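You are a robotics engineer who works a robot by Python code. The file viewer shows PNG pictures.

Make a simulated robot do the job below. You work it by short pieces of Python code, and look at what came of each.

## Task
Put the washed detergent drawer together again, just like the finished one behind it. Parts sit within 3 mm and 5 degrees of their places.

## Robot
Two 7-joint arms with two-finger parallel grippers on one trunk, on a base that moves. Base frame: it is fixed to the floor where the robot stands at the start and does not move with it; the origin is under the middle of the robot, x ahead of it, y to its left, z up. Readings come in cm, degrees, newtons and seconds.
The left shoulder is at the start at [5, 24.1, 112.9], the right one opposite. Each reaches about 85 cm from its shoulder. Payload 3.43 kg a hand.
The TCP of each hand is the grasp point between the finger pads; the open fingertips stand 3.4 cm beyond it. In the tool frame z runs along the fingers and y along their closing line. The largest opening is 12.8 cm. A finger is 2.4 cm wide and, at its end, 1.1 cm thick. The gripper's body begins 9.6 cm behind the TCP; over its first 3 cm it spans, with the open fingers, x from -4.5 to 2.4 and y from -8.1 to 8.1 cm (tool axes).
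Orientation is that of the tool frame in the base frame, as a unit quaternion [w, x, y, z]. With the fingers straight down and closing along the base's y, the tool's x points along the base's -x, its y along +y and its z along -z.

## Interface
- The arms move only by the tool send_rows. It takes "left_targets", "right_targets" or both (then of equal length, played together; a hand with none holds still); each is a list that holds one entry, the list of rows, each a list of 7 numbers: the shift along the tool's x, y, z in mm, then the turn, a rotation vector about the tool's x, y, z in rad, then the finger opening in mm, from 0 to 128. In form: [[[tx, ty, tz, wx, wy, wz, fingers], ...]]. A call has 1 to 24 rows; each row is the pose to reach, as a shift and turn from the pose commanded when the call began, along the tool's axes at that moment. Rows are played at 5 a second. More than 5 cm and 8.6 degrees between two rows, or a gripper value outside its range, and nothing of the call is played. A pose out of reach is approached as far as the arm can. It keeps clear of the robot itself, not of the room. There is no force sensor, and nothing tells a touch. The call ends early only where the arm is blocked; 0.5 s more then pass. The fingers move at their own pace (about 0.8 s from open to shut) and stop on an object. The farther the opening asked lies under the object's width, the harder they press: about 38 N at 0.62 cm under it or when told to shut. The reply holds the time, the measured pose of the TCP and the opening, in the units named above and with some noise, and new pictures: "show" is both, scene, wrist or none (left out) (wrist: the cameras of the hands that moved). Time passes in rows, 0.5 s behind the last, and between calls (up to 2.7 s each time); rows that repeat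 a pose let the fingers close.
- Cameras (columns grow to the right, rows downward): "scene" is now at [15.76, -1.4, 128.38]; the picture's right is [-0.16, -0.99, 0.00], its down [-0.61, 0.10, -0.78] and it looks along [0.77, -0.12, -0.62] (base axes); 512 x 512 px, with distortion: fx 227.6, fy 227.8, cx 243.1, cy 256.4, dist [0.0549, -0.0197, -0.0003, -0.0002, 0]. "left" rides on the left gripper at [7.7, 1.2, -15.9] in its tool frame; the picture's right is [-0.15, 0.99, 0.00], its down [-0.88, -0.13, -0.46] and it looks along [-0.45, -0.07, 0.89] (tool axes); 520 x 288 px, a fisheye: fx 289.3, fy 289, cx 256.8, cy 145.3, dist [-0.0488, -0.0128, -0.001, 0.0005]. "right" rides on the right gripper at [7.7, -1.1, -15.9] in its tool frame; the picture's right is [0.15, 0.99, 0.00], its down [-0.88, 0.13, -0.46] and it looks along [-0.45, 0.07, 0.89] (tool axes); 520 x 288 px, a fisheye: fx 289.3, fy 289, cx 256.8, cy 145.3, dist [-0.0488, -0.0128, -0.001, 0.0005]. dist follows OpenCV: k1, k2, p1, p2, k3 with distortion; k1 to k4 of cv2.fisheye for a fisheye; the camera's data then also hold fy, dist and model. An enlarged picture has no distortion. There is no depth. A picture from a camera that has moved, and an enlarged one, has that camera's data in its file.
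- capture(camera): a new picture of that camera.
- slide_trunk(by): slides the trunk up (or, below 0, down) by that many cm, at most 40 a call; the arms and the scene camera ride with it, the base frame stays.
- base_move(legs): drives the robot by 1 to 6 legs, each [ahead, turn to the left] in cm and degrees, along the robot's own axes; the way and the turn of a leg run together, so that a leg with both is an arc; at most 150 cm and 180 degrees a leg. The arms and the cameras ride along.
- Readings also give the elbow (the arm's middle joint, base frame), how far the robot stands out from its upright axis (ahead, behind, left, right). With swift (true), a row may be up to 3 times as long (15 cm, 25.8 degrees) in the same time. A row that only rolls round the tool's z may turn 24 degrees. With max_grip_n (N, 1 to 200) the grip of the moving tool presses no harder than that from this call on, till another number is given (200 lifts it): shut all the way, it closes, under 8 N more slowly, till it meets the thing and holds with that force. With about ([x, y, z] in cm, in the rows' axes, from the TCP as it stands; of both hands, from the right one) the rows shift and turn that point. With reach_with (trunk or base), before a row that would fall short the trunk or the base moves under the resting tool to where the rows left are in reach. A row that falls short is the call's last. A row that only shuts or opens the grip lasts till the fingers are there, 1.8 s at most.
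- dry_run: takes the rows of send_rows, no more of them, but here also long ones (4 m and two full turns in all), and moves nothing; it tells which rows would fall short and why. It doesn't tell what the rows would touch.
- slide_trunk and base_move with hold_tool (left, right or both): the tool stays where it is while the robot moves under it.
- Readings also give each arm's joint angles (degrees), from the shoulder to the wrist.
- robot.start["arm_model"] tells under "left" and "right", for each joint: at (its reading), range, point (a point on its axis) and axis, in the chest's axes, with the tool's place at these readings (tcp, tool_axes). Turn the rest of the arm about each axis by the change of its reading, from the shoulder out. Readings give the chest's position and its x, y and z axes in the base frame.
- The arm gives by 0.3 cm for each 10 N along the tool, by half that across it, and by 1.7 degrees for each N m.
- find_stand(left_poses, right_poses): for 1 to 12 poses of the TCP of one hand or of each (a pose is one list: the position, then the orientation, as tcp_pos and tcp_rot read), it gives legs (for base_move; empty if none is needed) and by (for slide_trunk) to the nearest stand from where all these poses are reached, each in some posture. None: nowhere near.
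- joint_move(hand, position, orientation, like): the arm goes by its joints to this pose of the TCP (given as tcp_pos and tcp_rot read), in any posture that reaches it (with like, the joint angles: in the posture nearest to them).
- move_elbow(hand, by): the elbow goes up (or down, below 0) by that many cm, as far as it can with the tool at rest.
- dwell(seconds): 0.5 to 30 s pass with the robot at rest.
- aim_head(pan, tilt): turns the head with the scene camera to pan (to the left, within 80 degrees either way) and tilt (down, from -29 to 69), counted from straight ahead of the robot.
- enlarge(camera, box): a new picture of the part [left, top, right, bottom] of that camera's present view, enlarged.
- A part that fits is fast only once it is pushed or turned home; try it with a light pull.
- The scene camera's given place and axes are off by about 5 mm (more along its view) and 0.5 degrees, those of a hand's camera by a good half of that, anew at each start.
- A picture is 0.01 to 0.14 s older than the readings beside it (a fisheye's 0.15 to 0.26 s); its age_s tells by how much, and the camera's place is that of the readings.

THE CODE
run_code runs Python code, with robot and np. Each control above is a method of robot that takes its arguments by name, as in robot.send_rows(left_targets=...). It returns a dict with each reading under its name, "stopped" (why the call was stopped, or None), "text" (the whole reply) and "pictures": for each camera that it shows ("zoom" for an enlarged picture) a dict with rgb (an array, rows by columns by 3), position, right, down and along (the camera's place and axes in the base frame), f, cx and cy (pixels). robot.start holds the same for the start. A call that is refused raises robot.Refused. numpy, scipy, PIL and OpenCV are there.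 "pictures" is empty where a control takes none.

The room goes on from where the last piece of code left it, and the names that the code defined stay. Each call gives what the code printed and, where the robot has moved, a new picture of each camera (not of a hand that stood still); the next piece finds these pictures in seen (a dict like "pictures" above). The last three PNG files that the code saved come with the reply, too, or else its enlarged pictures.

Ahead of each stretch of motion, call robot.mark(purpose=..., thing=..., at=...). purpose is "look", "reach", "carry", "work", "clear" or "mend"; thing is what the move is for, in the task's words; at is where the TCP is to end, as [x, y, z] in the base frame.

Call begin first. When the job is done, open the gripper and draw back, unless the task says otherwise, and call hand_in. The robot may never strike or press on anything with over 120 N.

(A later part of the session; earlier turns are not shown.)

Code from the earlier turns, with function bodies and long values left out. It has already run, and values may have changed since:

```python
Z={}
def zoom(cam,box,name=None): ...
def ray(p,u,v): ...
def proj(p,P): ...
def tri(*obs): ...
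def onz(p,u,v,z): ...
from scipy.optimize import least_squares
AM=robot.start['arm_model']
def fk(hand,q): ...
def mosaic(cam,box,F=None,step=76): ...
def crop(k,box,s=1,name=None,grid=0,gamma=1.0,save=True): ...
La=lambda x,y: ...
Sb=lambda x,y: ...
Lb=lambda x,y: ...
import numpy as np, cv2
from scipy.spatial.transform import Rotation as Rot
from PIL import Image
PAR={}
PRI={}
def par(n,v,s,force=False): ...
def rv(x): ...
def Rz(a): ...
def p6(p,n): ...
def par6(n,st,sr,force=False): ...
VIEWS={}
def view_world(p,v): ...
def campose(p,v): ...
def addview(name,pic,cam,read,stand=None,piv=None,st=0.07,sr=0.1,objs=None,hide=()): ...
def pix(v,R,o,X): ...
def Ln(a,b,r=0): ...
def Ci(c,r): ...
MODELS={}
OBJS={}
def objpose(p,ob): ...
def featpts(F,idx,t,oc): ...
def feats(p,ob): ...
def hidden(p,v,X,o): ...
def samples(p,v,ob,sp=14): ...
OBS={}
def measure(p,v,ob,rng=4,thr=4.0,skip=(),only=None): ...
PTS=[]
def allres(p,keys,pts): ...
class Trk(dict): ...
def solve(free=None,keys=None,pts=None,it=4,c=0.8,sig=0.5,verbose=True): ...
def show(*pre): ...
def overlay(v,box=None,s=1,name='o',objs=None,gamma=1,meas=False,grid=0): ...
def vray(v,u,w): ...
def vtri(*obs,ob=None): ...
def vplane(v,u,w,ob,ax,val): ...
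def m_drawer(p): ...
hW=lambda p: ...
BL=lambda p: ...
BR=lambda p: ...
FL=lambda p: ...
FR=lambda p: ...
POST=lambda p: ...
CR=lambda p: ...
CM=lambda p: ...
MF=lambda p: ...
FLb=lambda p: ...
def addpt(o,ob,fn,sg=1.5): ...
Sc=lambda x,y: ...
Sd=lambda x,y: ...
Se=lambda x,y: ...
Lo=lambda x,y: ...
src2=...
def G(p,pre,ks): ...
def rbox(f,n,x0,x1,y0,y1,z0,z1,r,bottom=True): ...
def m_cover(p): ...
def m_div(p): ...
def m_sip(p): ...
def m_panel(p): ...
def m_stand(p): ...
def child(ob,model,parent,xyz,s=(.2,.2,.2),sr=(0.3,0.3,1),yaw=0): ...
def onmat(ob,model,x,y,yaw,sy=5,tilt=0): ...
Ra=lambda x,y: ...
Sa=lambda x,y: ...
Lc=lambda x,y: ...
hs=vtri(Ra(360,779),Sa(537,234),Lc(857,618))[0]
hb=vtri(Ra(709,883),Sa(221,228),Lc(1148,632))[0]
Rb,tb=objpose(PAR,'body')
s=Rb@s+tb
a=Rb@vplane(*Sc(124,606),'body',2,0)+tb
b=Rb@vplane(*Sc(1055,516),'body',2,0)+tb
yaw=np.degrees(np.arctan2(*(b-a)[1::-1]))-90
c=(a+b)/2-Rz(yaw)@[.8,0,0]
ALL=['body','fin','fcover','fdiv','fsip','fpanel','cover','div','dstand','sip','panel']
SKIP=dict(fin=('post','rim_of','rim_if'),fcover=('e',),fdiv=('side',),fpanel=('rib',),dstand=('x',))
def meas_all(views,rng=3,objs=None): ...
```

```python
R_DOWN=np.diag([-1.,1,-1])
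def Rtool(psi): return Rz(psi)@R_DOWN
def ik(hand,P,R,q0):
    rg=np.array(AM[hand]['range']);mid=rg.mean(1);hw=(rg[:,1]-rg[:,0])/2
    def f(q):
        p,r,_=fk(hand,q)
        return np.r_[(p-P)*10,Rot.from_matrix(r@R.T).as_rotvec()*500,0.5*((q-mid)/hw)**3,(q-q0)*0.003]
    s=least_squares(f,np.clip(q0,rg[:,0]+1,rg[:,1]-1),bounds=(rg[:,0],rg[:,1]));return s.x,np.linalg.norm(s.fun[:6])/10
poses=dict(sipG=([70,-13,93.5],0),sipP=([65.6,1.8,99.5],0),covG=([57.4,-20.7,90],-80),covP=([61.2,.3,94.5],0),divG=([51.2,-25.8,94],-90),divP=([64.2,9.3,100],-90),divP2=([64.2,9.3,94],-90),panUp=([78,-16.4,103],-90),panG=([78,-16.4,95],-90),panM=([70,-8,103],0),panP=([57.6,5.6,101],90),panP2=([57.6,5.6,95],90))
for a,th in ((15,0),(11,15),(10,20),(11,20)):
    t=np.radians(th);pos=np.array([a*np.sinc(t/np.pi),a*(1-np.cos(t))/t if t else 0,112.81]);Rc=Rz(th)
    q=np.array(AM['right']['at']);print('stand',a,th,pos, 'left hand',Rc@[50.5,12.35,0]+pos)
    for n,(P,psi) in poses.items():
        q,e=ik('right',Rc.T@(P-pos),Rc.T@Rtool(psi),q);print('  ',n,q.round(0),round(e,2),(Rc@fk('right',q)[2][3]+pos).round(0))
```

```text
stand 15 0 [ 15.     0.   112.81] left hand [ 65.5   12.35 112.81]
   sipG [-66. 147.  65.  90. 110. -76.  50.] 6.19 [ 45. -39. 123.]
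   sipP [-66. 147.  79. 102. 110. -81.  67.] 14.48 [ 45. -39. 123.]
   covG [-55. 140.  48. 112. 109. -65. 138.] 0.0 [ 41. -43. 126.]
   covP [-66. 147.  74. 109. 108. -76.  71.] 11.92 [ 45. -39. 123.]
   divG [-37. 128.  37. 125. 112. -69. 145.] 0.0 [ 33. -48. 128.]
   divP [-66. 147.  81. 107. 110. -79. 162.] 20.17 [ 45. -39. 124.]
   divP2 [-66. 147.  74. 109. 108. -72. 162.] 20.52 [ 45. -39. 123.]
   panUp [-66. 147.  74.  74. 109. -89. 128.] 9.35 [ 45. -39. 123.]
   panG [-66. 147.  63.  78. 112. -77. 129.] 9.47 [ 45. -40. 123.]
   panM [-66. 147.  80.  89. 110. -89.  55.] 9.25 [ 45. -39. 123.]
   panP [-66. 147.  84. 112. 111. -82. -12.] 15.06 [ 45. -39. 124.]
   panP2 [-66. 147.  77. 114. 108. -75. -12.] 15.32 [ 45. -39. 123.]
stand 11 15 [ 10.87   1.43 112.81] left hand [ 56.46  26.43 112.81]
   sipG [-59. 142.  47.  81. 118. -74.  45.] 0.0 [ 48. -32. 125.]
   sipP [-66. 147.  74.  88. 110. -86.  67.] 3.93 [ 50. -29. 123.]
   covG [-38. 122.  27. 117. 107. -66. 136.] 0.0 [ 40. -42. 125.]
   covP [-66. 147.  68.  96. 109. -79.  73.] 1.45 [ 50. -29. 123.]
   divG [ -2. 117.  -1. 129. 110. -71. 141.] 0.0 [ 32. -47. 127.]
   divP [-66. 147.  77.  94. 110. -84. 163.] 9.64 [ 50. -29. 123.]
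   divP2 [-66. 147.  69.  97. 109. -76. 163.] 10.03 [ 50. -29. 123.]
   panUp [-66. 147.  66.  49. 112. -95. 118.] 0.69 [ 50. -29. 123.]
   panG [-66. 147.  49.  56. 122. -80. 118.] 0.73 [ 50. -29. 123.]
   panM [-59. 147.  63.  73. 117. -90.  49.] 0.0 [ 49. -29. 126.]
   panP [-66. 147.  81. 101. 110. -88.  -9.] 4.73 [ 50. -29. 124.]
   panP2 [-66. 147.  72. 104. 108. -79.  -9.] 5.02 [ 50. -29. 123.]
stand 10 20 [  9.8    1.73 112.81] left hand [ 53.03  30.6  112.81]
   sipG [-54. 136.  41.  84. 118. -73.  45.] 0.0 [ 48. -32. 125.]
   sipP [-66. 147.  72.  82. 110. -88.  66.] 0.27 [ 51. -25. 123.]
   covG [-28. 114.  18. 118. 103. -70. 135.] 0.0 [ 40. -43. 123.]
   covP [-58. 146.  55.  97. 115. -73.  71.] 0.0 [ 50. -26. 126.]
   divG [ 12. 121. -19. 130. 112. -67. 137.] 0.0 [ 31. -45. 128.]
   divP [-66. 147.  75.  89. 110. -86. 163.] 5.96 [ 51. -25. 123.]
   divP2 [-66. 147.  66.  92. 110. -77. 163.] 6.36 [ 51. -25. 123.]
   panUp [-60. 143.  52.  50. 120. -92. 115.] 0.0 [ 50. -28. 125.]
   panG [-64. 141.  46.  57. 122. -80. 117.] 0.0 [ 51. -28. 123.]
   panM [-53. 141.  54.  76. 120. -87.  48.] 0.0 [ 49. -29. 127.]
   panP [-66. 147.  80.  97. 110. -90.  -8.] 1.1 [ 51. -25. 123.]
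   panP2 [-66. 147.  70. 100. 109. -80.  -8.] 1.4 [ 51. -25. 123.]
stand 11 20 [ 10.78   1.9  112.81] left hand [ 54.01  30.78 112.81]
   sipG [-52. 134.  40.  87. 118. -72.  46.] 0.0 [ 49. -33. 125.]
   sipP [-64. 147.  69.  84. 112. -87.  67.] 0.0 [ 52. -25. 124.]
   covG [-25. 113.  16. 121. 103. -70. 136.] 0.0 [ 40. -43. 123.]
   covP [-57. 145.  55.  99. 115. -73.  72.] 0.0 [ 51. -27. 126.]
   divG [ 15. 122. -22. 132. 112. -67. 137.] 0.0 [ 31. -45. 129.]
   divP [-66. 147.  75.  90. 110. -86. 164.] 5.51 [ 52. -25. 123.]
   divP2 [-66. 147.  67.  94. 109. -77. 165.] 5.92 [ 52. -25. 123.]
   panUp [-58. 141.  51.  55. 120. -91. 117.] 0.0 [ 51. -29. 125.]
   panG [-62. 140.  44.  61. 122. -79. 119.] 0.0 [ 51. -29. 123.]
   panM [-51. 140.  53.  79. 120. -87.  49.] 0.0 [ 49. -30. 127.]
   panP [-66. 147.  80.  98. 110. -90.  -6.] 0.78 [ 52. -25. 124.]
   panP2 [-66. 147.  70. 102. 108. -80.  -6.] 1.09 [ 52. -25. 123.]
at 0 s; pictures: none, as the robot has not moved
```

```python
def ikfast(hand,P,R,q0,it=60):
    rg=np.array(AM[hand]['range']);mid=rg.mean(1);hw=(rg[:,1]-rg[:,0])/2;m=AM[hand];q=np.array(q0,float)
    A=np.array(m['axis']);A/=np.linalg.norm(A,axis=1,keepdims=True);Pp=np.array(m['point']);at=np.array(m['at']);tc=np.array(m['tcp']);ta=np.array(m['tool_axes']).T
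    for k in range(it):
        Rr=np.eye(3);t=np.zeros(3);ax=[];ps=[]
        for i in range(7):
            ps.append(Rr@Pp[i]+t);ax.append(Rr@A[i]);Ri=rv(A[i]*np.radians(q[i]-at[i]));t=Rr@(Pp[i]-Ri@Pp[i])+t;Rr=Rr@Ri
        p=Rr@tc+t;ax=np.array(ax);J=np.r_[np.cross(ax,p-np.array(ps)).T,ax.T*30]*np.pi/180
        e=np.r_[P-p,cv2.Rodrigues(R@(Rr@ta).T)[0][:,0]*30]
        mg=np.minimum(q-rg[:,0],rg[:,1]-q);sg=np.sign(mid-q);b=np.exp(-mg/6)
        w=0.02;H=J.T@J+np.diag(w*b/36*4+2e-4);dq=np.linalg.solve(H,J.T@e+w*b/6*sg*4)
        dq*=min(1,10/np.abs(dq).max());q=q+dq
        if np.abs(dq).max()<0.05: break
    return q,np.linalg.norm(e),np.minimum(q-rg[:,0],rg[:,1]-q),ps[3]
def teststand(hand,x,y,th,dz,poses,verbose=False):
    pos=np.array([x,y,112.81+dz]);Rc=Rz(th);q=np.array(AM[hand]['at']);worst=(99,'')
    for n,(P,psi) in poses.items():
        q,e,mg,el=ikfast(hand,Rc.T@(P-pos),Rc.T@Rtool(psi),q)
        sc=mg[:6].min()-10*e
        if verbose: print('  ',n,q.round(0),round(e,2),(Rc@el+pos).round(0))
        worst=min(worst,(round(sc,1),n,int(mg[:6].argmin())+1))
    return worst
for a,th in ((10,25),(9,30),(8,35),(7,40),(6,45)):
    t=np.radians(th);x,y=a*np.sinc(t/np.pi),a*(1-np.cos(t))/t
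    print('right',a,th,[(dz,teststand('right',x,y,th,dz,poses)) for dz in (-8,-4,0,5)])
for x,y,th in ((12,8,15),(12,12,10),(14,14,0),(12,6,20),(10,6,25),(10,10,25)):
    print('right',x,y,th,[(dz,teststand('right',x,y,th,dz,poses)) for dz in (-8,-4,0,5)])
crop(dict(rgb=robot.start['pictures']['right']['rgb']),[220,0,520,60],4,'a')
p=zoom('right',[280,0,400,30]);Image.fromarray(p['rgb']).save('b.png');Z['r_base2']=p
p=zoom('right',[380,0,520,40]);Image.fromarray(p['rgb']).save('c.png');Z['r_base3']=p
```

```text
right 10 25 [(-8, (np.float64(-7.3), 'divP', 2)), (-4, (np.float64(-5.9), 'divP', 2)), (0, (np.float64(-5.8), 'divP2', 2)), (5, (np.float64(-7.4), 'divP2', 2))]
right 9 30 [(-8, (np.float64(-5.9), 'divG', 6)), (-4, (np.float64(-1.0), 'divG', 6)), (0, (np.float64(0.5), 'divP2', 2)), (5, (np.float64(-1.2), 'divP2', 2))]
right 8 35 [(-8, (np.float64(-7.9), 'divG', 6)), (-4, (np.float64(-3.1), 'divG', 6)), (0, (np.float64(1.1), 'divG', 6)), (5, (np.float64(4.4), 'divP2', 2))]
right 7 40 [(-8, (np.float64(-9.4), 'divG', 6)), (-4, (np.float64(-4.7), 'divG', 6)), (0, (np.float64(-0.5), 'divG', 6)), (5, (np.float64(4.3), 'divG', 6))]
right 6 45 [(-8, (np.float64(2.4), 'panM', 6)), (-4, (np.float64(4.8), 'panM', 6)), (0, (np.float64(7.8), 'panM', 6)), (5, (np.float64(8.4), 'divG', 2))]
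right 12 8 15 [(-8, (np.float64(-11.3), 'divP', 2)), (-4, (np.float64(-9.7), 'divP', 2)), (0, (np.float64(-9.4), 'divP2', 2)), (5, (np.float64(-10.9), 'divP2', 2))]
right 12 12 10 [(-8, (np.float64(-12.5), 'divP', 2)), (-4, (np.float64(-10.8), 'divP', 2)), (0, (np.float64(-10.4), 'divP2', 2)), (5, (np.float64(-11.9), 'divP2', 2))]
right 14 14 0 [(-8, (np.float64(-37.0), 'panUp', 2)), (-4, (np.float64(-27.2), 'panUp', 2)), (0, (np.float64(-22.8), 'divP', 2)), (5, (np.float64(-23.7), 'divP2', 2))]
right 12 6 20 [(-8, (np.float64(-6.7), 'divP', 2)), (-4, (np.float64(-5.4), 'divP', 2)), (0, (np.float64(-5.6), 'divP2', 2)), (5, (np.float64(-7.2), 'divP2', 2))]
right 10 6 25 [(-8, (np.float64(-5.5), 'divG', 6)), (-4, (np.float64(-0.5), 'divG', 6)), (0, (np.float64(-0.0), 'divP2', 2)), (5, (np.float64(-1.7), 'divP2', 2))]
right 10 10 25 [(-8, (np.float64(-7.1), 'divG', 6)), (-4, (np.float64(-2.1), 'divG', 6)), (0, (np.float64(2.3), 'divG', 6)), (5, (np.float64(3.6), 'divP2', 2))]
at 0 s; pictures: a.png, b.png, c.png
```

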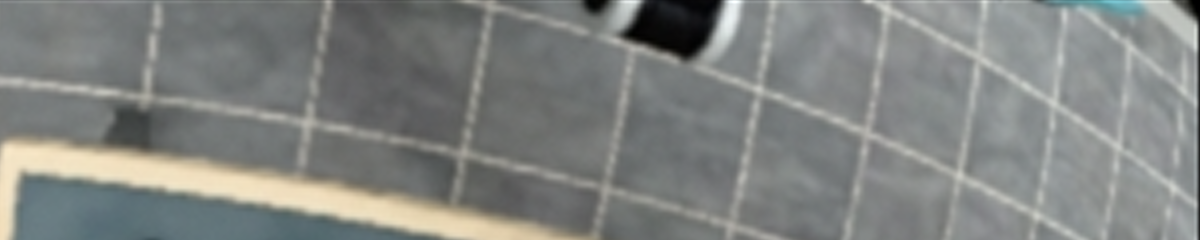

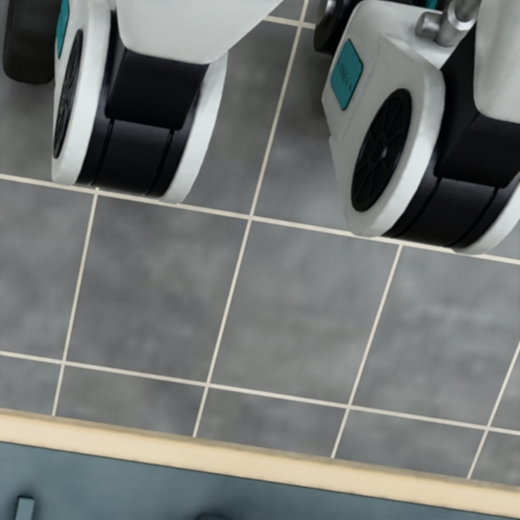

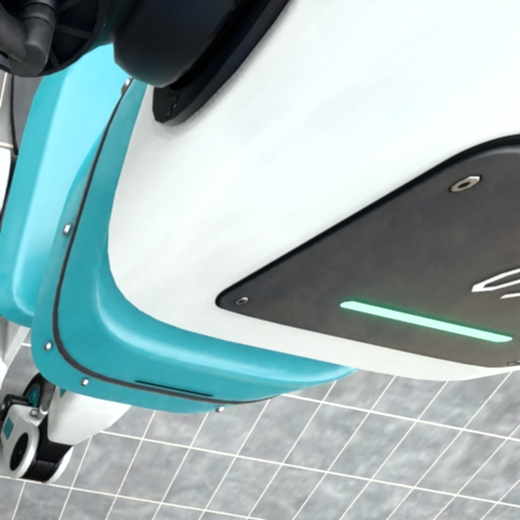

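```python
p=zoom('right',[270,0,470,40],'r_base4');Image.fromarray(p['rgb']).save('a.png')
p=zoom('left',[60,0,360,40],'l_base4');Image.fromarray(p['rgb']).save('b.png')
p=zoom('scene',[60,470,400,512],'s_base4');Image.fromarray(p['rgb']).save('c.png')
```

```text
at 0 s; pictures: a.png, b.png, c.png
```

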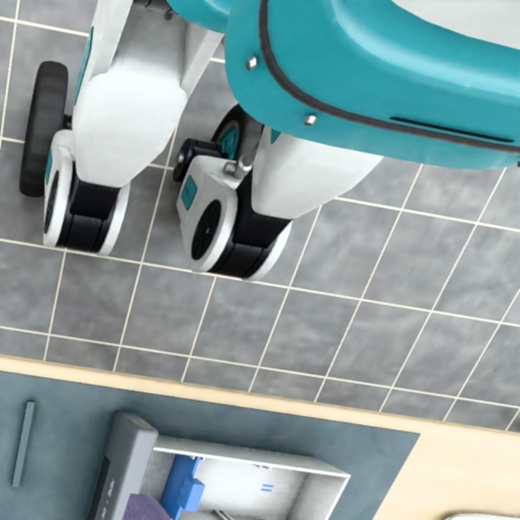

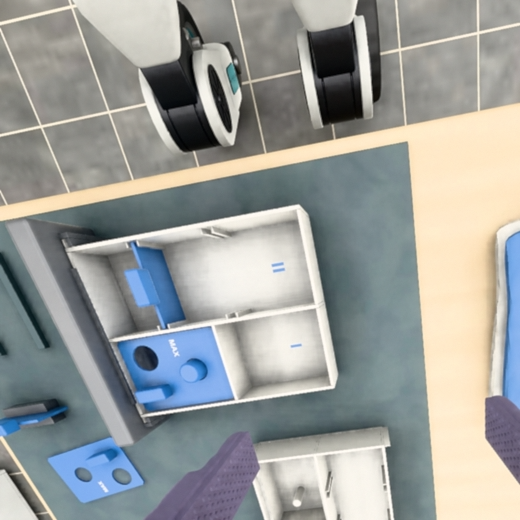

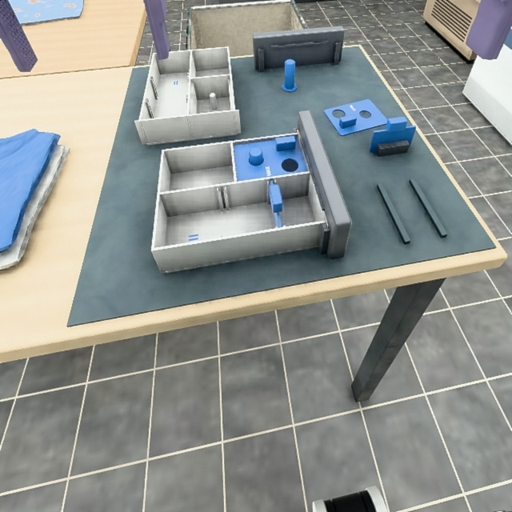

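```python
print('R knee front',tri(('r_base4',77,250),('l_base4',195,150),('s_base4',350,493)))
print('L knee front',tri(('r_base4',228,277),('l_base4',342,122)))
print('R thigh end',tri(('r_base4',77,180),('l_base4',139,68)),tri(('r_base4',122,188),('l_base4',180,58)))
print('L thigh end',tri(('r_base4',252,210),('l_base4',306,32)),tri(('r_base4',293,219),('l_base4',354,23)))
for z in (80,85,90,95,100):
    print(z,[onz('r_base4',u,v,z) for u,v in ((226,70),(245,110),(300,138),(440,166),(519,166))])
p=zoom('left',[0,0,520,20],'l_base5');Image.fromarray(p['rgb']).save('b.png')
p=zoom('right',[200,0,520,20],'r_base5');Image.fromarray(p['rgb']).save('a.png')
```

```text
R knee front (array([ 18.66, -13.24,  43.46]), [0.39, 0.24, 0.61])
L knee front (array([18.81, 13.17, 42.85]), [0.13, 0.13])
R thigh end (array([ 10.76, -15.93,  50.18]), [0.45, 0.45]) (array([10.77, -9.38, 50.48]), [0.46, 0.46])
L thigh end (array([10.84,  9.72, 50.98]), [0.26, 0.26]) (array([10.69, 16.66, 50.02]), [0.4, 0.4])
80 [array([ 7.76, -9.78, 80.  ]), array([10.  , -7.16, 80.  ]), array([11.1 , -1.58, 80.  ]), array([11.14, 11.85, 80.  ]), array([10.09, 18.91, 80.  ])]
85 [array([  9.58, -11.49,  85.  ]), array([11.61, -9.11, 85.  ]), array([12.61, -4.04, 85.  ]), array([12.64,  8.13, 85.  ]), array([11.7 , 14.54, 85.  ])]
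90 [array([ 11.4 , -13.19,  90.  ]), array([ 13.22, -11.05,  90.  ]), array([14.12, -6.51, 90.  ]), array([14.15,  4.42, 90.  ]), array([13.3 , 10.17, 90.  ])]
95 [array([ 13.21, -14.89,  95.  ]), array([ 14.83, -13.  ,  95.  ]), array([15.63, -8.98, 95.  ]), array([15.65,  0.7 , 95.  ]), array([14.9 ,  5.79, 95.  ])]
100 [array([ 15.03, -16.59, 100.  ]), array([ 16.44, -14.95, 100.  ]), array([ 17.13, -11.44, 100.  ]), array([ 17.15,  -3.01, 100.  ]), array([ 16.5 ,   1.42, 100.  ])]
at 0 s; pictures: b.png, a.png
```

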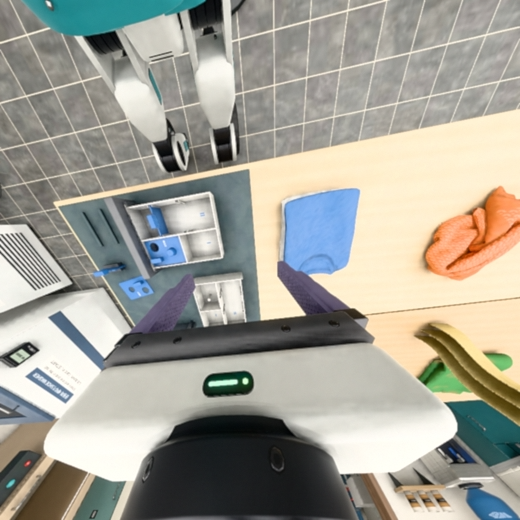

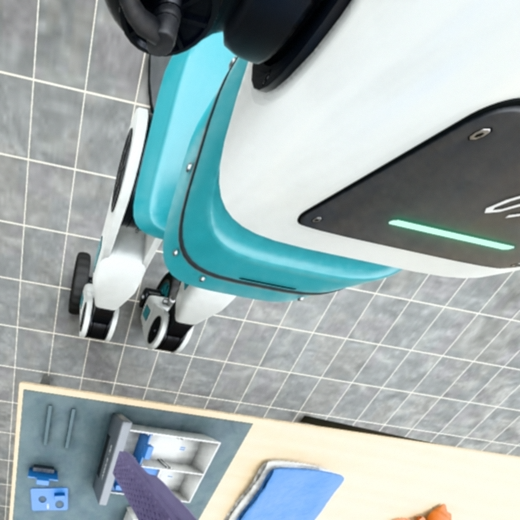

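```python
for a,th,dz in ((9,35,0),(7,40,0),(9,40,0),(7,45,0),(9,45,0),(7,50,0)):
    t=np.radians(th);x,y=a*np.sinc(t/np.pi),a*(1-np.cos(t))/t
    print('right',a,th,round(x,1),round(y,1),'shoulder',Rz(th)@[5,-24.1,0]+[x,y,0]);print(teststand('right',x,y,th,dz,poses,True))
```

```text
right 9 35 8.5 2.7 shoulder [ 26.37 -14.21   0.  ]
   sipG [-26. 114.  15.  96. 111. -76.  47.] 0.0 [ 49. -33. 124.]
   sipP [-43. 128.  44.  97. 116. -82.  67.] 0.0 [ 52. -25. 127.]
   covG [ -51.   69.   62.  125.   84. -105.  132.] 0.01 [ 38. -42. 106.]
   covP [-41. 124.  38. 110. 111. -74.  74.] 0.0 [ 52. -27. 125.]
   divG [ -62.   56.   85.  133.   92. -114.  136.] 0.02 [ 31. -44. 105.]
   divP [-50. 139.  51.  90. 119. -81. 162.] 0.01 [ 53. -19. 127.]
   divP2 [-54. 140.  45.  93. 118. -71. 163.] 0.01 [ 54. -18. 126.]
   panUp [-36. 122.  27.  65. 119. -90. 118.] 0.0 [ 51. -29. 126.]
   panG [-41. 120.  23.  71. 118. -78. 119.] 0.0 [ 51. -29. 124.]
   panM [-30. 121.  32.  89. 116. -89.  50.] 0.0 [ 49. -30. 126.]
   panP [-44. 130.  53. 109. 117. -83.  -7.] 0.0 [ 52. -24. 127.]
   panP2 [-47. 131.  47. 112. 112. -74.  -6.] 0.0 [ 53. -23. 126.]
(np.float64(0.7), 'divG', 6)
right 7 40 6.4 2.3 shoulder [ 25.77 -12.9    0.  ]
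   sipG [-14. 106.   7.  94. 105. -82.  46.] 0.0 [ 48. -33. 121.]
   sipP [-37. 123.  37.  96. 115. -82.  65.] 0.0 [ 51. -24. 126.]
   covG [ -54.   63.   68.  123.   83. -107.  128.] 0.01 [ 37. -41. 105.]
   covP [-36. 116.  33. 110. 108. -78.  73.] 0.0 [ 51. -27. 124.]
   divG [ -64.   51.   88.  131.   90. -115.  132.] 0.03 [ 30. -43. 105.]
   divP [-45. 135.  43.  91. 120. -80. 160.] 0.01 [ 52. -18. 128.]
   divP2 [-48. 136.  37.  94. 119. -70. 161.] 0.01 [ 53. -17. 127.]
   panUp [-29. 119.  18.  63. 119. -90. 115.] 0.0 [ 50. -27. 126.]
   panG [-34. 115.  17.  69. 117. -80. 117.] 0.0 [ 51. -28. 123.]
   panM [-20. 118.  20.  88. 117. -88.  48.] 0.0 [ 49. -29. 127.]
   panP [-37. 125.  45. 109. 117. -84.  -9.] 0.0 [ 51. -24. 127.]
   panP2 [-42. 125.  41. 112. 111. -75.  -7.] 0.0 [ 52. -23. 126.]
(np.float64(-0.5), 'divG', 6)
right 9 40 8.3 3.0 shoulder [ 27.61 -12.23   0.  ]
   sipG [ -2. 105.  -4.  99. 104. -82.  48.] 0.0 [ 49. -34. 121.]
   sipP [-33. 121.  35. 101. 115. -82.  68.] 0.0 [ 53. -25. 126.]
   covG [ -56.   60.   70.  127.   83. -108.  128.] 0.01 [ 37. -41. 104.]
   covP [-34. 113.  34. 115. 106. -80.  76.] 0.0 [ 52. -28. 123.]
   divG [ -65.   47.   91.  134.   91. -116.  131.] 0.03 [ 30. -42. 104.]
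   divP [-40. 135.  38.  96. 122. -77. 162.] 0.01 [ 53. -18. 129.]
   divP2 [-44. 136.  33.  99. 120. -67. 163.] 0.01 [ 54. -17. 128.]
   panUp [-21. 118.  12.  70. 118. -89. 117.] 0.0 [ 51. -29. 126.]
   panG [-25. 113.  10.  75. 115. -80. 120.] 0.0 [ 51. -29. 123.]
   panM [-13. 118.  14.  93. 117. -88.  50.] 0.0 [ 49. -30. 127.]
   panP [-35. 124.  45. 113. 117. -84.  -6.] 0.0 [ 53. -24. 127.]
   panP2 [-40. 123.  40. 117. 111. -75.  -4.] 0.0 [ 54. -23. 126.]
(np.float64(-1.1), 'divG', 6)
right 7 45 6.3 2.6 shoulder [ 26.88 -10.9    0.  ]
   sipG [ 21. 105. -27.  97. 103. -83.  45.] 0.0 [ 48. -33. 120.]
   sipP [-23. 118.  23. 101. 115. -83.  65.] 0.0 [ 51. -25. 126.]
   covG [ 57. 127. -72. 124. 101. -72. 124.] 0.0 [ 35. -39. 123.]
   covP [ 88.  82. -78. 114.  94. -99.  77.] 0.0 [ 53. -28. 113.]
   divG [ 89. 140. -79. 131.  97. -98. 127.] 0.01 [ 26. -42. 113.]
   divP [ 134.   58. -130.   96.  112.  -87.  165.] 0.01 [ 55. -19. 124.]
   divP2 [ 127.   60. -130.   99.  106.  -81.  167.] 0.02 [ 55. -19. 122.]
   panUp [ 143.   80. -127.   66.   92. -107.  119.] 0.01 [ 52. -29. 118.]
   panG [ 124.   86. -116.   72.   90.  -98.  121.] 0.0 [ 51. -30. 114.]
   panM [ 146.   82. -127.   92.   97. -109.   53.] 0.01 [ 51. -30. 117.]
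   panP [ 135.   69. -120.  113.  109.  -95.   -4.] 0.0 [ 54. -24. 121.]
   panP2 [ 122.   72. -116.  117.  101.  -90.   -2.] 0.0 [ 54. -24. 118.]
(np.float64(6.4), 'panM', 6)
right 9 45 8.1 3.4 shoulder [ 28.68 -10.15   0.  ]
   sipG [ 29. 108. -35. 102. 104. -82.  46.] 0.0 [ 48. -33. 121.]
   sipP [ 128.   77. -115.  105.  101. -100.   73.] 0.0 [ 55. -26. 118.]
   covG [ 82. 127. -85. 127.  93. -86. 125.] 0.0 [ 35. -41. 115.]
   covP [ 95.  85. -85. 119.  95. -99.  79.] 0.0 [ 54. -28. 113.]
   divG [  94.  144.  -80.  133.   96. -101.  125.] 0.02 [ 26. -41. 112.]
   divP [ 138.   59. -132.  101.  112.  -87.  167.] 0.02 [ 56. -20. 125.]
   divP2 [ 130.   61. -132.  104.  106.  -80.  169.] 0.03 [ 57. -19. 122.]
   panUp [ 147.   84. -127.   72.   89. -110.  121.] 0.01 [ 53. -29. 116.]
   panG [ 122.   90. -112.   78.   88. -100.  123.] 0.0 [ 52. -31. 113.]
   panM [ 147.   86. -125.   97.   96. -112.   56.] 0.02 [ 53. -30. 115.]
   panP [ 137.   71. -120.  118.  109.  -96.   -1.] 0.0 [ 55. -24. 121.]
   panP2 [ 124.   74. -116.  121.  101.  -91.    0.] 0.0 [ 56. -24. 118.]
(np.float64(3.2), 'divG', 2)
right 7 50 6.1 2.9 shoulder [27.82 -8.8   0.  ]
   sipG [ 41. 111. -49.  99. 105. -82.  43.] 0.0 [ 47. -32. 121.]
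   sipP [ 121.   84. -104.  104.   97. -105.   71.] 0.01 [ 54. -25. 115.]
   covG [ 83. 133. -86. 125.  93. -87. 122.] 0.0 [ 34. -39. 115.]
   covP [ 78.  92. -68. 118.  95. -99.  76.] 0.0 [ 52. -28. 113.]
   divG [  98.  148.  -80.  130.   94. -105.  122.] 0.04 [ 26. -40. 110.]
   divP [ 137.   68. -129.  101.  107.  -93.  167.] 0.02 [ 56. -19. 122.]
   divP2 [ 128.   71. -128.  103.  101.  -86.  168.] 0.02 [ 56. -20. 119.]
   panUp [ 143.   89. -116.   69.   80. -115.  117.] 0.03 [ 53. -27. 114.]
   panG [ 107.   94.  -94.   74.   85. -102.  119.] 0.0 [ 51. -29. 113.]
   panM [ 18. 115. -17.  94. 114. -91.  47.] 0.0 [ 48. -29. 125.]
   panP [ -8. 115.  17. 117. 115. -86.  -8.] 0.0 [ 52. -24. 126.]
   panP2 [-14. 112.  13. 121. 108. -78.  -6.] 0.01 [ 53. -24. 124.]
(np.float64(-1.1), 'divG', 2)
at 0 s; pictures: none, as the robot has not moved
```

```python
robot.mark(purpose='reach',thing='drawer parts',at=[52.4,0.8,118])
r=robot.base_move(legs=[[9,35]]);print(r['text']);LOG=[r]
robot.mark(purpose='look',thing='detergent drawer',at=list(r['right_tcp_pos']))
r=robot.aim_head(pan=-48,tilt=40);print(r['text']);LOG.append(r)
```

```text
time: 2.3
left_tcp_pos: [42.77, 41.96, 110.6]
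left_tcp_rot: [0.0, -0.303, 0.953, 0.0]
left_opening: 12.8
left_joint angles: [112.8, 22.1, -86.2, 71.9, -73.0, 107.9, -126.6]
left_elbow: [15.2, 48.99, 124.68]
right_tcp_pos: [52.47, 0.71, 117.84]
right_tcp_rot: [0.0, -0.302, 0.953, 0.0]
right_opening: 12.78
right_joint angles: [-12.2, 136.2, 43.0, 102.1, 139.8, -98.7, 39.4]
right_elbow: [43.4, -27.41, 135.44]
trunk travel left (down, up): [-30.0, 10.1]
robot x, y, heading: [8.3, 2.75, 34.8]
stands out: [55.4, 28.0, 40.4, 52.1]
chest position: [8.47, 2.69, 112.88]
chest axes: [[0.8178, 0.5754, -0.0002], [-0.5754, 0.8178, -0.0001], [0.0001, 0.0002, 1.0]]
head pan, tilt: [-9.1, 38.5]
time: 3.8
left_tcp_pos: [42.76, 41.96, 110.62]
left_tcp_rot: [0.0, -0.303, 0.953, 0.0]
left_opening: 12.8
left_joint angles: [112.8, 22.1, -86.2, 71.9, -73.0, 107.9, -126.6]
left_elbow: [15.2, 48.99, 124.68]
right_tcp_pos: [52.47, 0.72, 117.85]
right_tcp_rot: [0.001, -0.302, 0.953, 0.0]
right_opening: 12.78
right_joint angles: [-12.2, 136.3, 43.0, 102.1, 139.8, -98.7, 39.4]
right_elbow: [43.27, -27.06, 135.01]
trunk travel left (down, up): [-30.0, 10.1]
robot x, y, heading: [8.32, 2.76, 34.9]
stands out: [55.4, 28.0, 40.4, 52.1]
chest position: [8.48, 2.68, 112.89]
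chest axes: [[0.8176, 0.5757, 0.0], [-0.5757, 0.8176, 0.0], [0.0, 0.0, 1.0]]
head pan, tilt: [-48.0, 40.0]
at 4 s; pictures: scene, right, left
```

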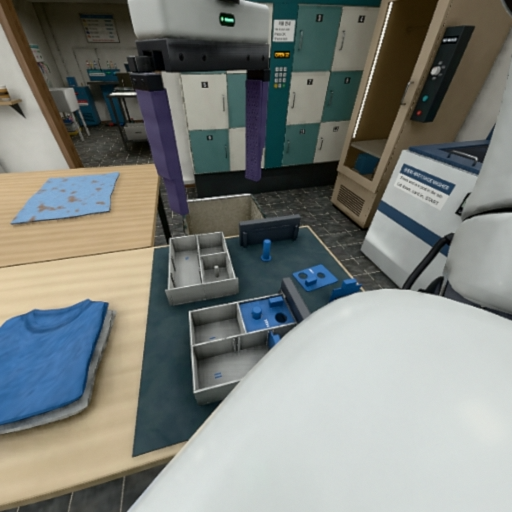

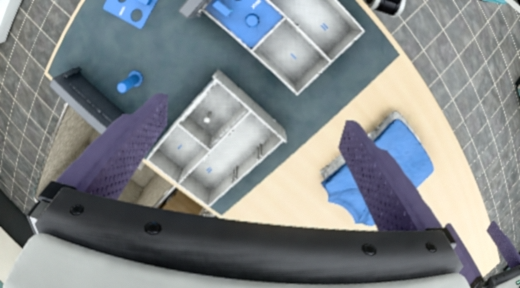

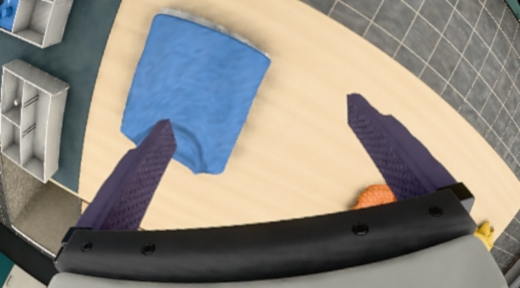

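```python
for k,v in seen.items(): print(k,v['position'],v['along'])
Z['S1']=mosaic('scene',[155,205,370,400])
Z['S1f']=mosaic('scene',[125,60,280,225])
Z['R1']=mosaic('right',[45,0,370,210],F=1300.,step=82)
Z['L1']=mosaic('left',[0,0,75,190],F=700.,step=70)
for k in ('S1','S1f','R1','L1'): print(k,Z[k]['rgb'].shape)
rd=LOG[-1]
par6('st_0',[.5,.5,.1],[.1,.1,.5])
for v in ('S0','L0','R0'): VIEWS[v]['stand']='0'
addview('S1',Z['S1'],'scene','S1',objs=list(ALL),st=0.05,sr=0.1)
addview('R1',Z['R1'],'right','R1',piv=rd['right_tcp_pos'],objs=list(ALL))
addview('L1',Z['L1'],'left','L1',piv=rd['left_tcp_pos'],objs=list(ALL))
for v,n in (('S1','a'),('R1','b'),('L1','c')):
    H,W=Z[v]['rgb'].shape[:2];overlay(v,[0,0,W,H],min(1,1300/max(H,W)),n,grid=200)
```

```text
scene [ 22.7    4.77 128.15] [ 0.75 -0.17 -0.64]
right [ 46.96  -4.68 133.72] [ 0.33  0.32 -0.89]
left [ 35.87  38.33 126.57] [ 0.41  0.21 -0.89]
S1 (1271, 1349, 3)
S1f (1024, 1006, 3)
R1 (1645, 2135, 3)
L1 (929, 719, 3)
a box 0 0 1349 1271 s 0.964
b box 0 0 2135 1645 s 0.609
c box 0 0 719 929 s 1
at 4 s; pictures: a.png, b.png, c.png
```

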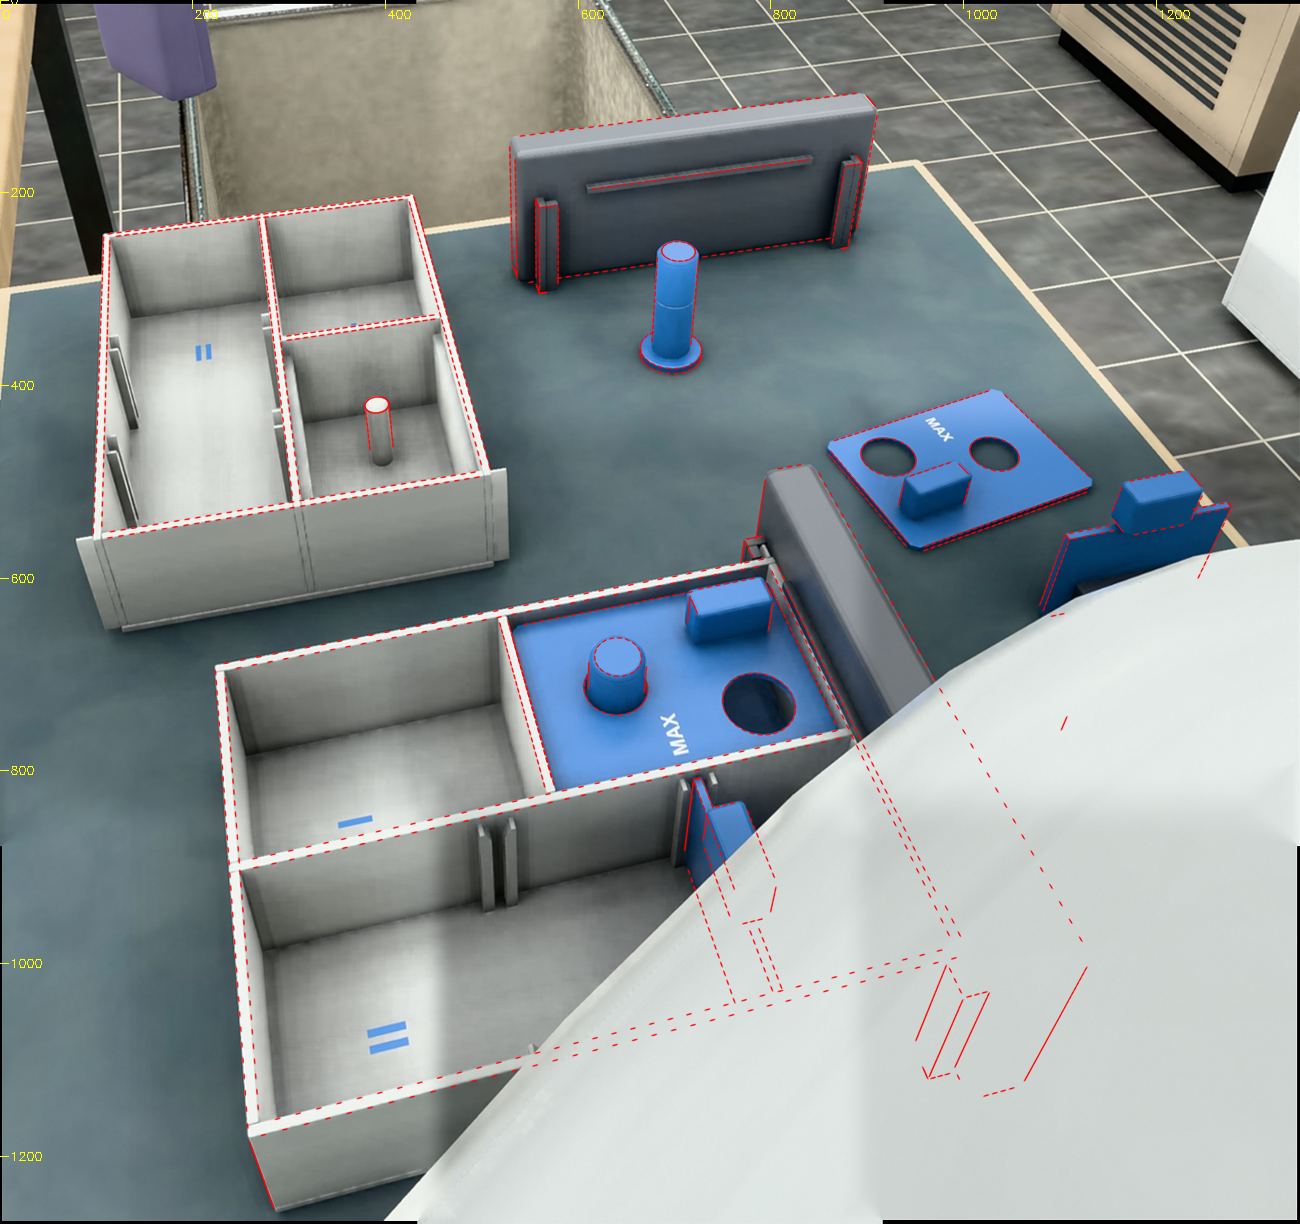

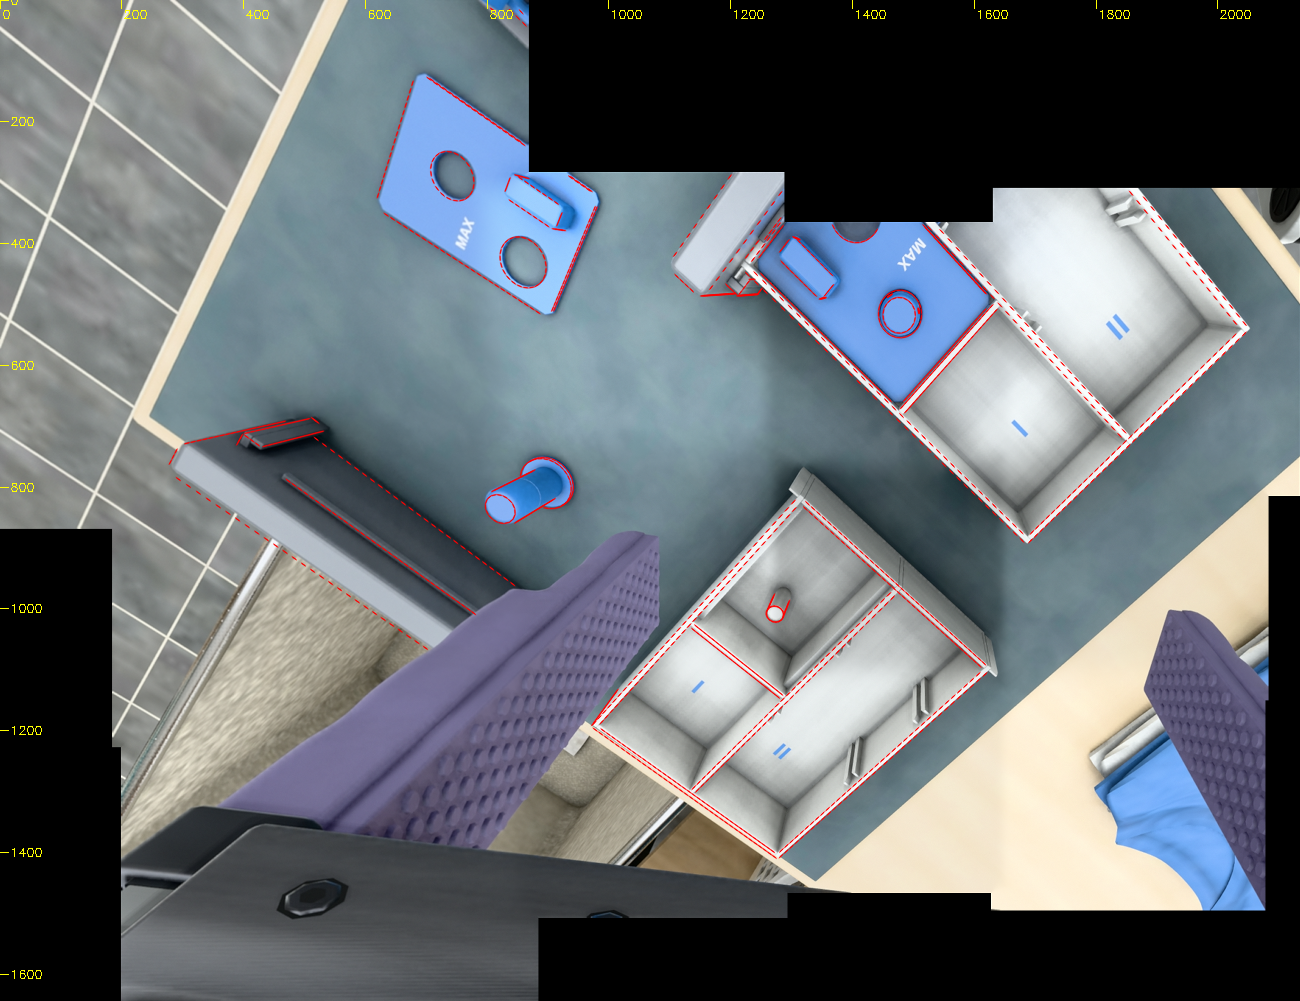

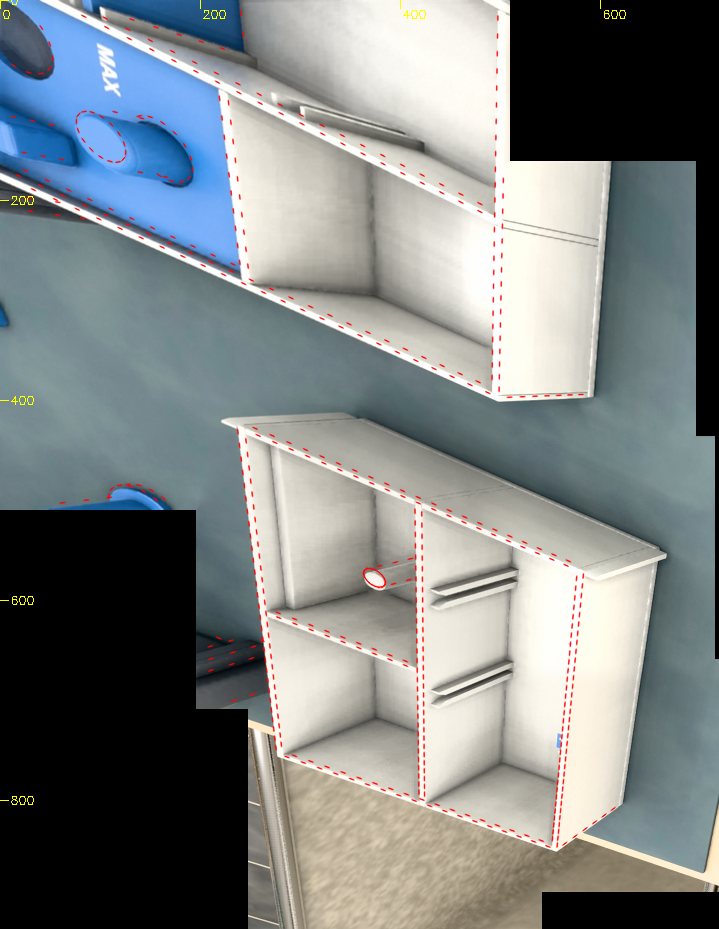

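```python
def hide(v,poly): cv2.fillPoly(VIEWS[v]['bad'],[np.array(poly,np.int32)],1)
hide('S1',np.array([(370,1224),(780,785),(940,662),(1100,578),(1300,528),(1300,1224)])/0.964)
hide('R1',np.array([(100,860),(200,795),(900,880),(1300,900),(1300,1002),(100,1002)])/0.609)
PRI['st_0.x']=(0,.1);PRI['st_0.y']=(0,.1);PRI['st_0.c']=(0,.15);PRI['st_0.z']=(0,.03);PRI['st_0.a']=(0,.03);PRI['st_0.b']=(0,.03)
for v in ('S1','R1','L1'):
    meas_all([v],4,['cover','sip','fcover','fsip']);meas_all([v],3,['body','fin'])
solve(it=2,verbose=False)
for rng in (3,2):
    meas_all(VIEWS,rng);solve(it=2,verbose=rng==2)
show('d.','zm','body','fin','m_','st_');show('n_');show('p.','panel','fpanel')
overlay('R1',[250,640,1000,1100],1.8,'a',gamma=.6,meas=True);overlay('R1',[1080,260,1340,520],4,'b',gamma=.7,meas=True)
```

```text
S0/body:320:0.16 S0/fin:293:0.14 L0/body:258:0.14 L0/fin:271:0.17 R0/body:43:0.29 R0/fin:204:0.12 S0/fcover:43:0.17 S0/fdiv:50:0.20 S0/fsip:18:0.55 S0/fpanel:89:0.26 S0/cover:105:0.18 S0/div:56:0.15 S0/sip:48:0.31 S0/panel:136:0.23 L0/fcover:44:0.19 L0/fdiv:63:0.26 L0/fsip:22:0.40 L0/fpanel:96:0.34 L0/cover:119:0.23 L0/div:50:0.27 L0/panel:21:0.62 R0/fcover:5:0.56 R0/fdiv:52:0.16 R0/fpanel:79:0.24 R0/cover:117:0.16 R0/div:65:0.13 R0/sip:15:0.17 S1/cover:106:0.10 S1/sip:48:0.26 S1/fcover:44:0.14 S1/fsip:22:0.48 S1/body:322:0.20 S1/fin:262:0.19 R1/cover:101:0.21 R1/sip:50:0.33 R1/fcover:40:0.37 R1/fsip:22:0.43 R1/body:372:0.12 R1/fin:226:0.16 L1/sip:11:0.34 L1/fcover:7:0.52 L1/fsip:3:0.98 L1/body:125:0.46 L1/fin:51:0.55 S1/fdiv:17:0.10 S1/fpanel:34:0.20 S1/div:42:0.18 S1/panel:125:0.26 R1/fpanel:40:0.23 R1/div:2:0.36 R1/panel:81:0.21 L1/fdiv:1:1.54 L1/fpanel:1:0.95 L1/panel:6:0.41
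pts [2.3 1.  2.7]
d.L=19.969(0.067)  d.W=14.974(0.050)  d.H=5.432(0.021)  d.t=0.295(0.002)  d.vm=-0.003(0.002)  d.uc=10.136(0.034)  d.fl=0.650(0.300)  d.up=6.985(0.025)  d.vp=-3.791(0.014)  d.rp=0.501(0.004)  d.hp=3.628(0.020)  zm=85.634(0.220)  body.x=58.654(0.163)  body.y=5.531(0.141)  body.yaw=-0.211(0.149)  fin.x=44.719(0.143)  fin.y=-11.147(0.137)  fin.yaw=90.608(0.149)  m_scene.x=0.378(0.109)  m_scene.y=-0.071(0.146)  m_scene.z=-0.370(0.139)  m_scene.a=0.095(0.051)  m_scene.b=-0.033(0.121)  m_scene.c=0.331(0.103)  m_left.x=-0.305(0.139)  m_left.y=0.118(0.147)  m_left.z=0.098(0.166)  m_left.a=0.032(0.072)  m_left.b=-0.067(0.095)  m_left.c=-0.090(0.137)  m_right.x=0.118(0.144)  m_right.y=0.027(0.141)  m_right.z=0.061(0.162)  m_right.a=0.228(0.072)  m_right.b=-0.090(0.094)  m_right.c=-0.300(0.137)  st_0.x=0.004(0.054)  st_0.y=0.041(0.061)  st_0.z=0.011(0.026)  st_0.a=0.007(0.027)  st_0.b=-0.006(0.026)  st_0.c=0.103(0.060)
n_S0.x=0.006(0.029)  n_S0.y=0.005(0.029)  n_S0.z=0.004(0.027)  n_S0.a=0.002(0.045)  n_S0.b=0.002(0.045)  n_S0.c=-0.019(0.046)  n_L0.x=-0.068(0.059)  n_L0.y=0.052(0.058)  n_L0.z=0.072(0.054)  n_L0.a=-0.041(0.072)  n_L0.b=-0.183(0.071)  n_L0.c=0.115(0.075)  n_R0.x=0.036(0.059)  n_R0.y=-0.061(0.059)  n_R0.z=-0.033(0.052)  n_R0.a=0.070(0.071)  n_R0.b=0.047(0.071)  n_R0.c=-0.050(0.075)  n_S1.x=-0.020(0.044)  n_S1.y=-0.019(0.045)  n_S1.z=-0.009(0.035)  n_S1.a=0.006(0.051)  n_S1.b=-0.015(0.050)  n_S1.c=0.067(0.065)  n_R1.x=-0.069(0.059)  n_R1.y=0.039(0.059)  n_R1.z=0.030(0.052)  n_R1.a=-0.085(0.071)  n_R1.b=-0.079(0.071)  n_R1.c=0.084(0.075)  n_L1.x=0.106(0.060)  n_L1.y=-0.020(0.059)  n_L1.z=-0.075(0.054)  n_L1.a=-0.079(0.072)  n_L1.b=0.182(0.072)  n_L1.c=-0.100(0.076)
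p.T=1.970(0.009)  p.W=18.895(0.064)  p.H=8.006(0.029)  p.r=0.363(0.012)  p.yo=8.545(0.029)  p.yw=8.170(0.200)  p.yi=7.574(0.026)  p.xo=0.775(0.007)  p.xl=0.420(0.200)  p.hc=5.331(0.020)  p.yr=5.900(0.200)  p.xr=0.277(0.026)  p.zr=5.670(0.031)  fpanel.x=-0.034(0.011)  fpanel.y=0.005(0.004)  fpanel.z=0.096(0.012)  fpanel.a=0.000(0.000)  fpanel.b=-0.193(0.066)  fpanel.c=-0.016(0.025)  panel.x=76.986(0.223)  panel.y=-16.440(0.193)  panel.yaw=-179.701(0.155)  panel.tilt=0.000(0.000)
a box 250 640 1000 1100 s 1.8
b box 1080 260 1340 520 s 4
at 4 s; pictures: a.png, b.png
```

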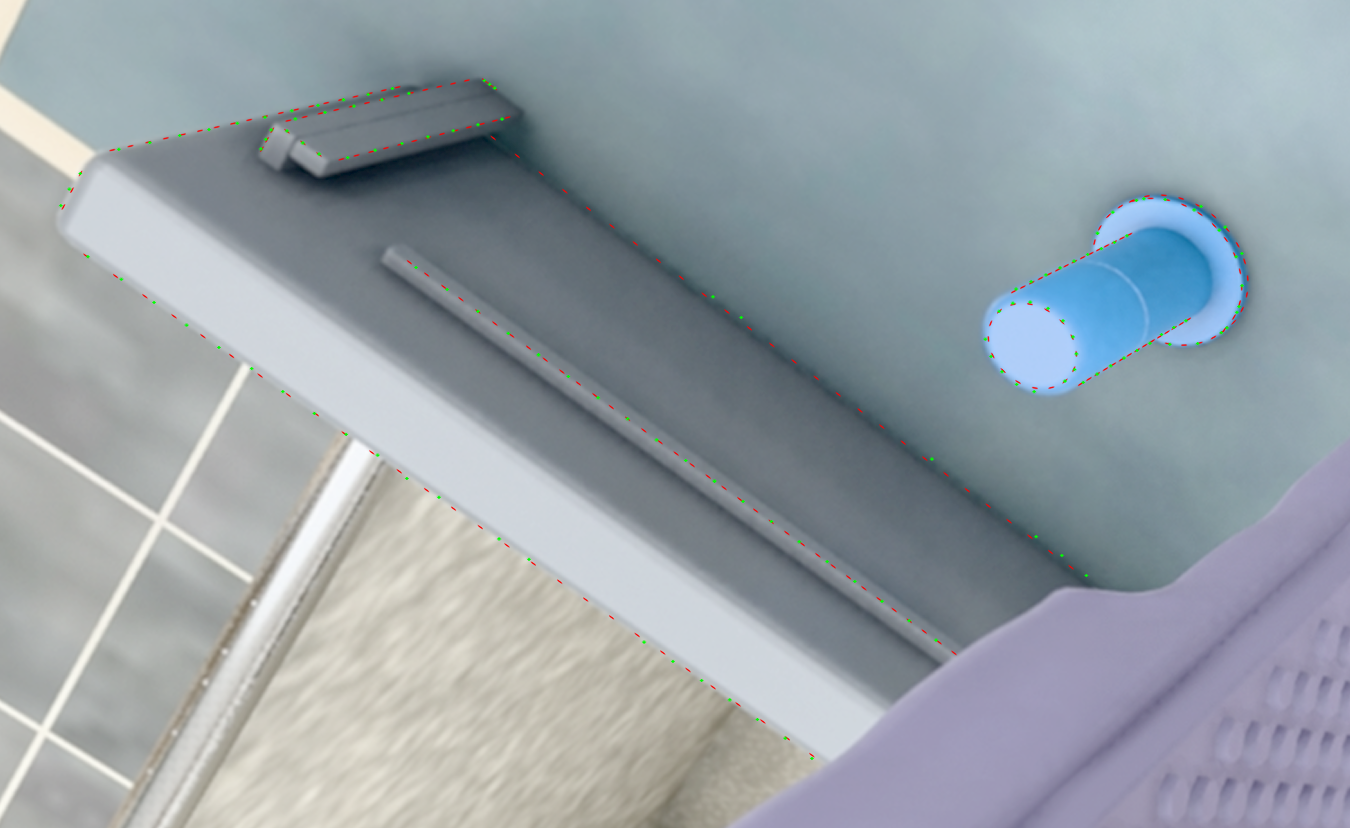

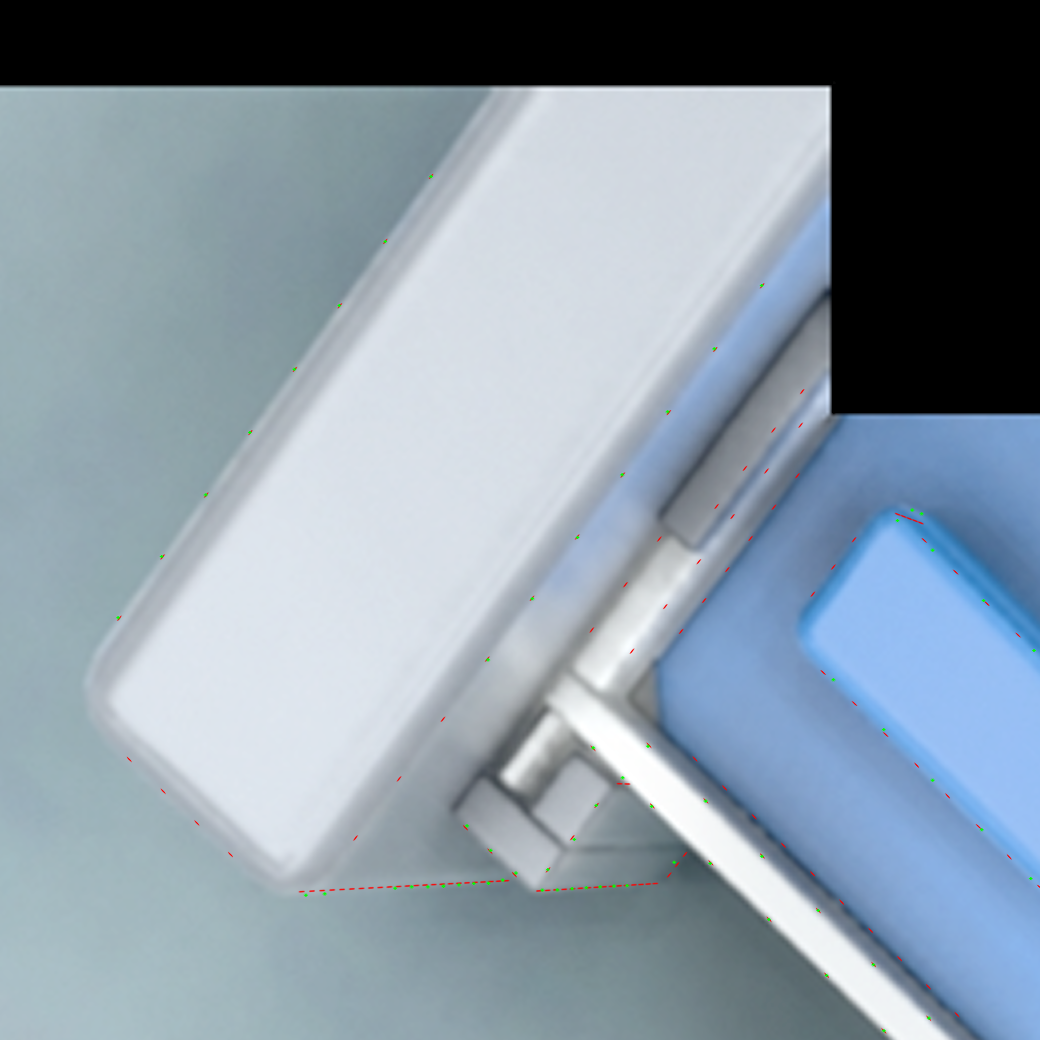

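```python
for k in [k for k in OBS if k[0]=='L1' and k[1] not in('body','fin')]: OBS.pop(k)
addview('S1f',Z['S1f'],'scene','S1',objs=[])
Z['R1f']=mosaic('right',[130,80,400,170],F=1600.,step=70)
addview('R1f',Z['R1f'],'right','R1',piv=rd['right_tcp_pos'],objs=[])
def q2R(q): return Rot.from_quat([q[1],q[2],q[3],q[0]]).as_matrix()
Rt=q2R(rd['right_tcp_rot']);pt=np.array(rd['right_tcp_pos'])
tips=np.array([[x,y,3.4] for y in (-6.4,6.4) for x in (-1,1)])@Rt.T+pt
for v in ('S1f','R1f'): print(v,pix(v,*campose(PAR,v),tips))
crop('S1f',[150,150,1000,1000],1.4,'a',grid=50,gamma=.6)
u=pix('R1f',*campose(PAR,'R1f'),tips)
ims=[crop('R1f',[int(c[0])-150,int(c[1])-150,int(c[0])+150,int(c[1])+200],2.3,grid=50,gamma=.8,save=False) for c in (u[:2].mean(0),u[2:].mean(0))]
Image.fromarray(np.hstack(ims)).save('b.png')
overlay('L1',[200,380,700,880],2.4,'c',meas=True,gamma=1.5)
```

```text
S1f [[765.03 723.  ]
 [824.67 743.26]
 [357.15 902.55]
 [417.35 934.68]]
R1f [[ 294.7   381.2 ]
 [ 296.21  232.14]
 [1255.29  515.72]
 [1298.3   378.49]]
c box 200 380 700 880 s 2.4
at 4 s; pictures: a.png, b.png, c.png
```

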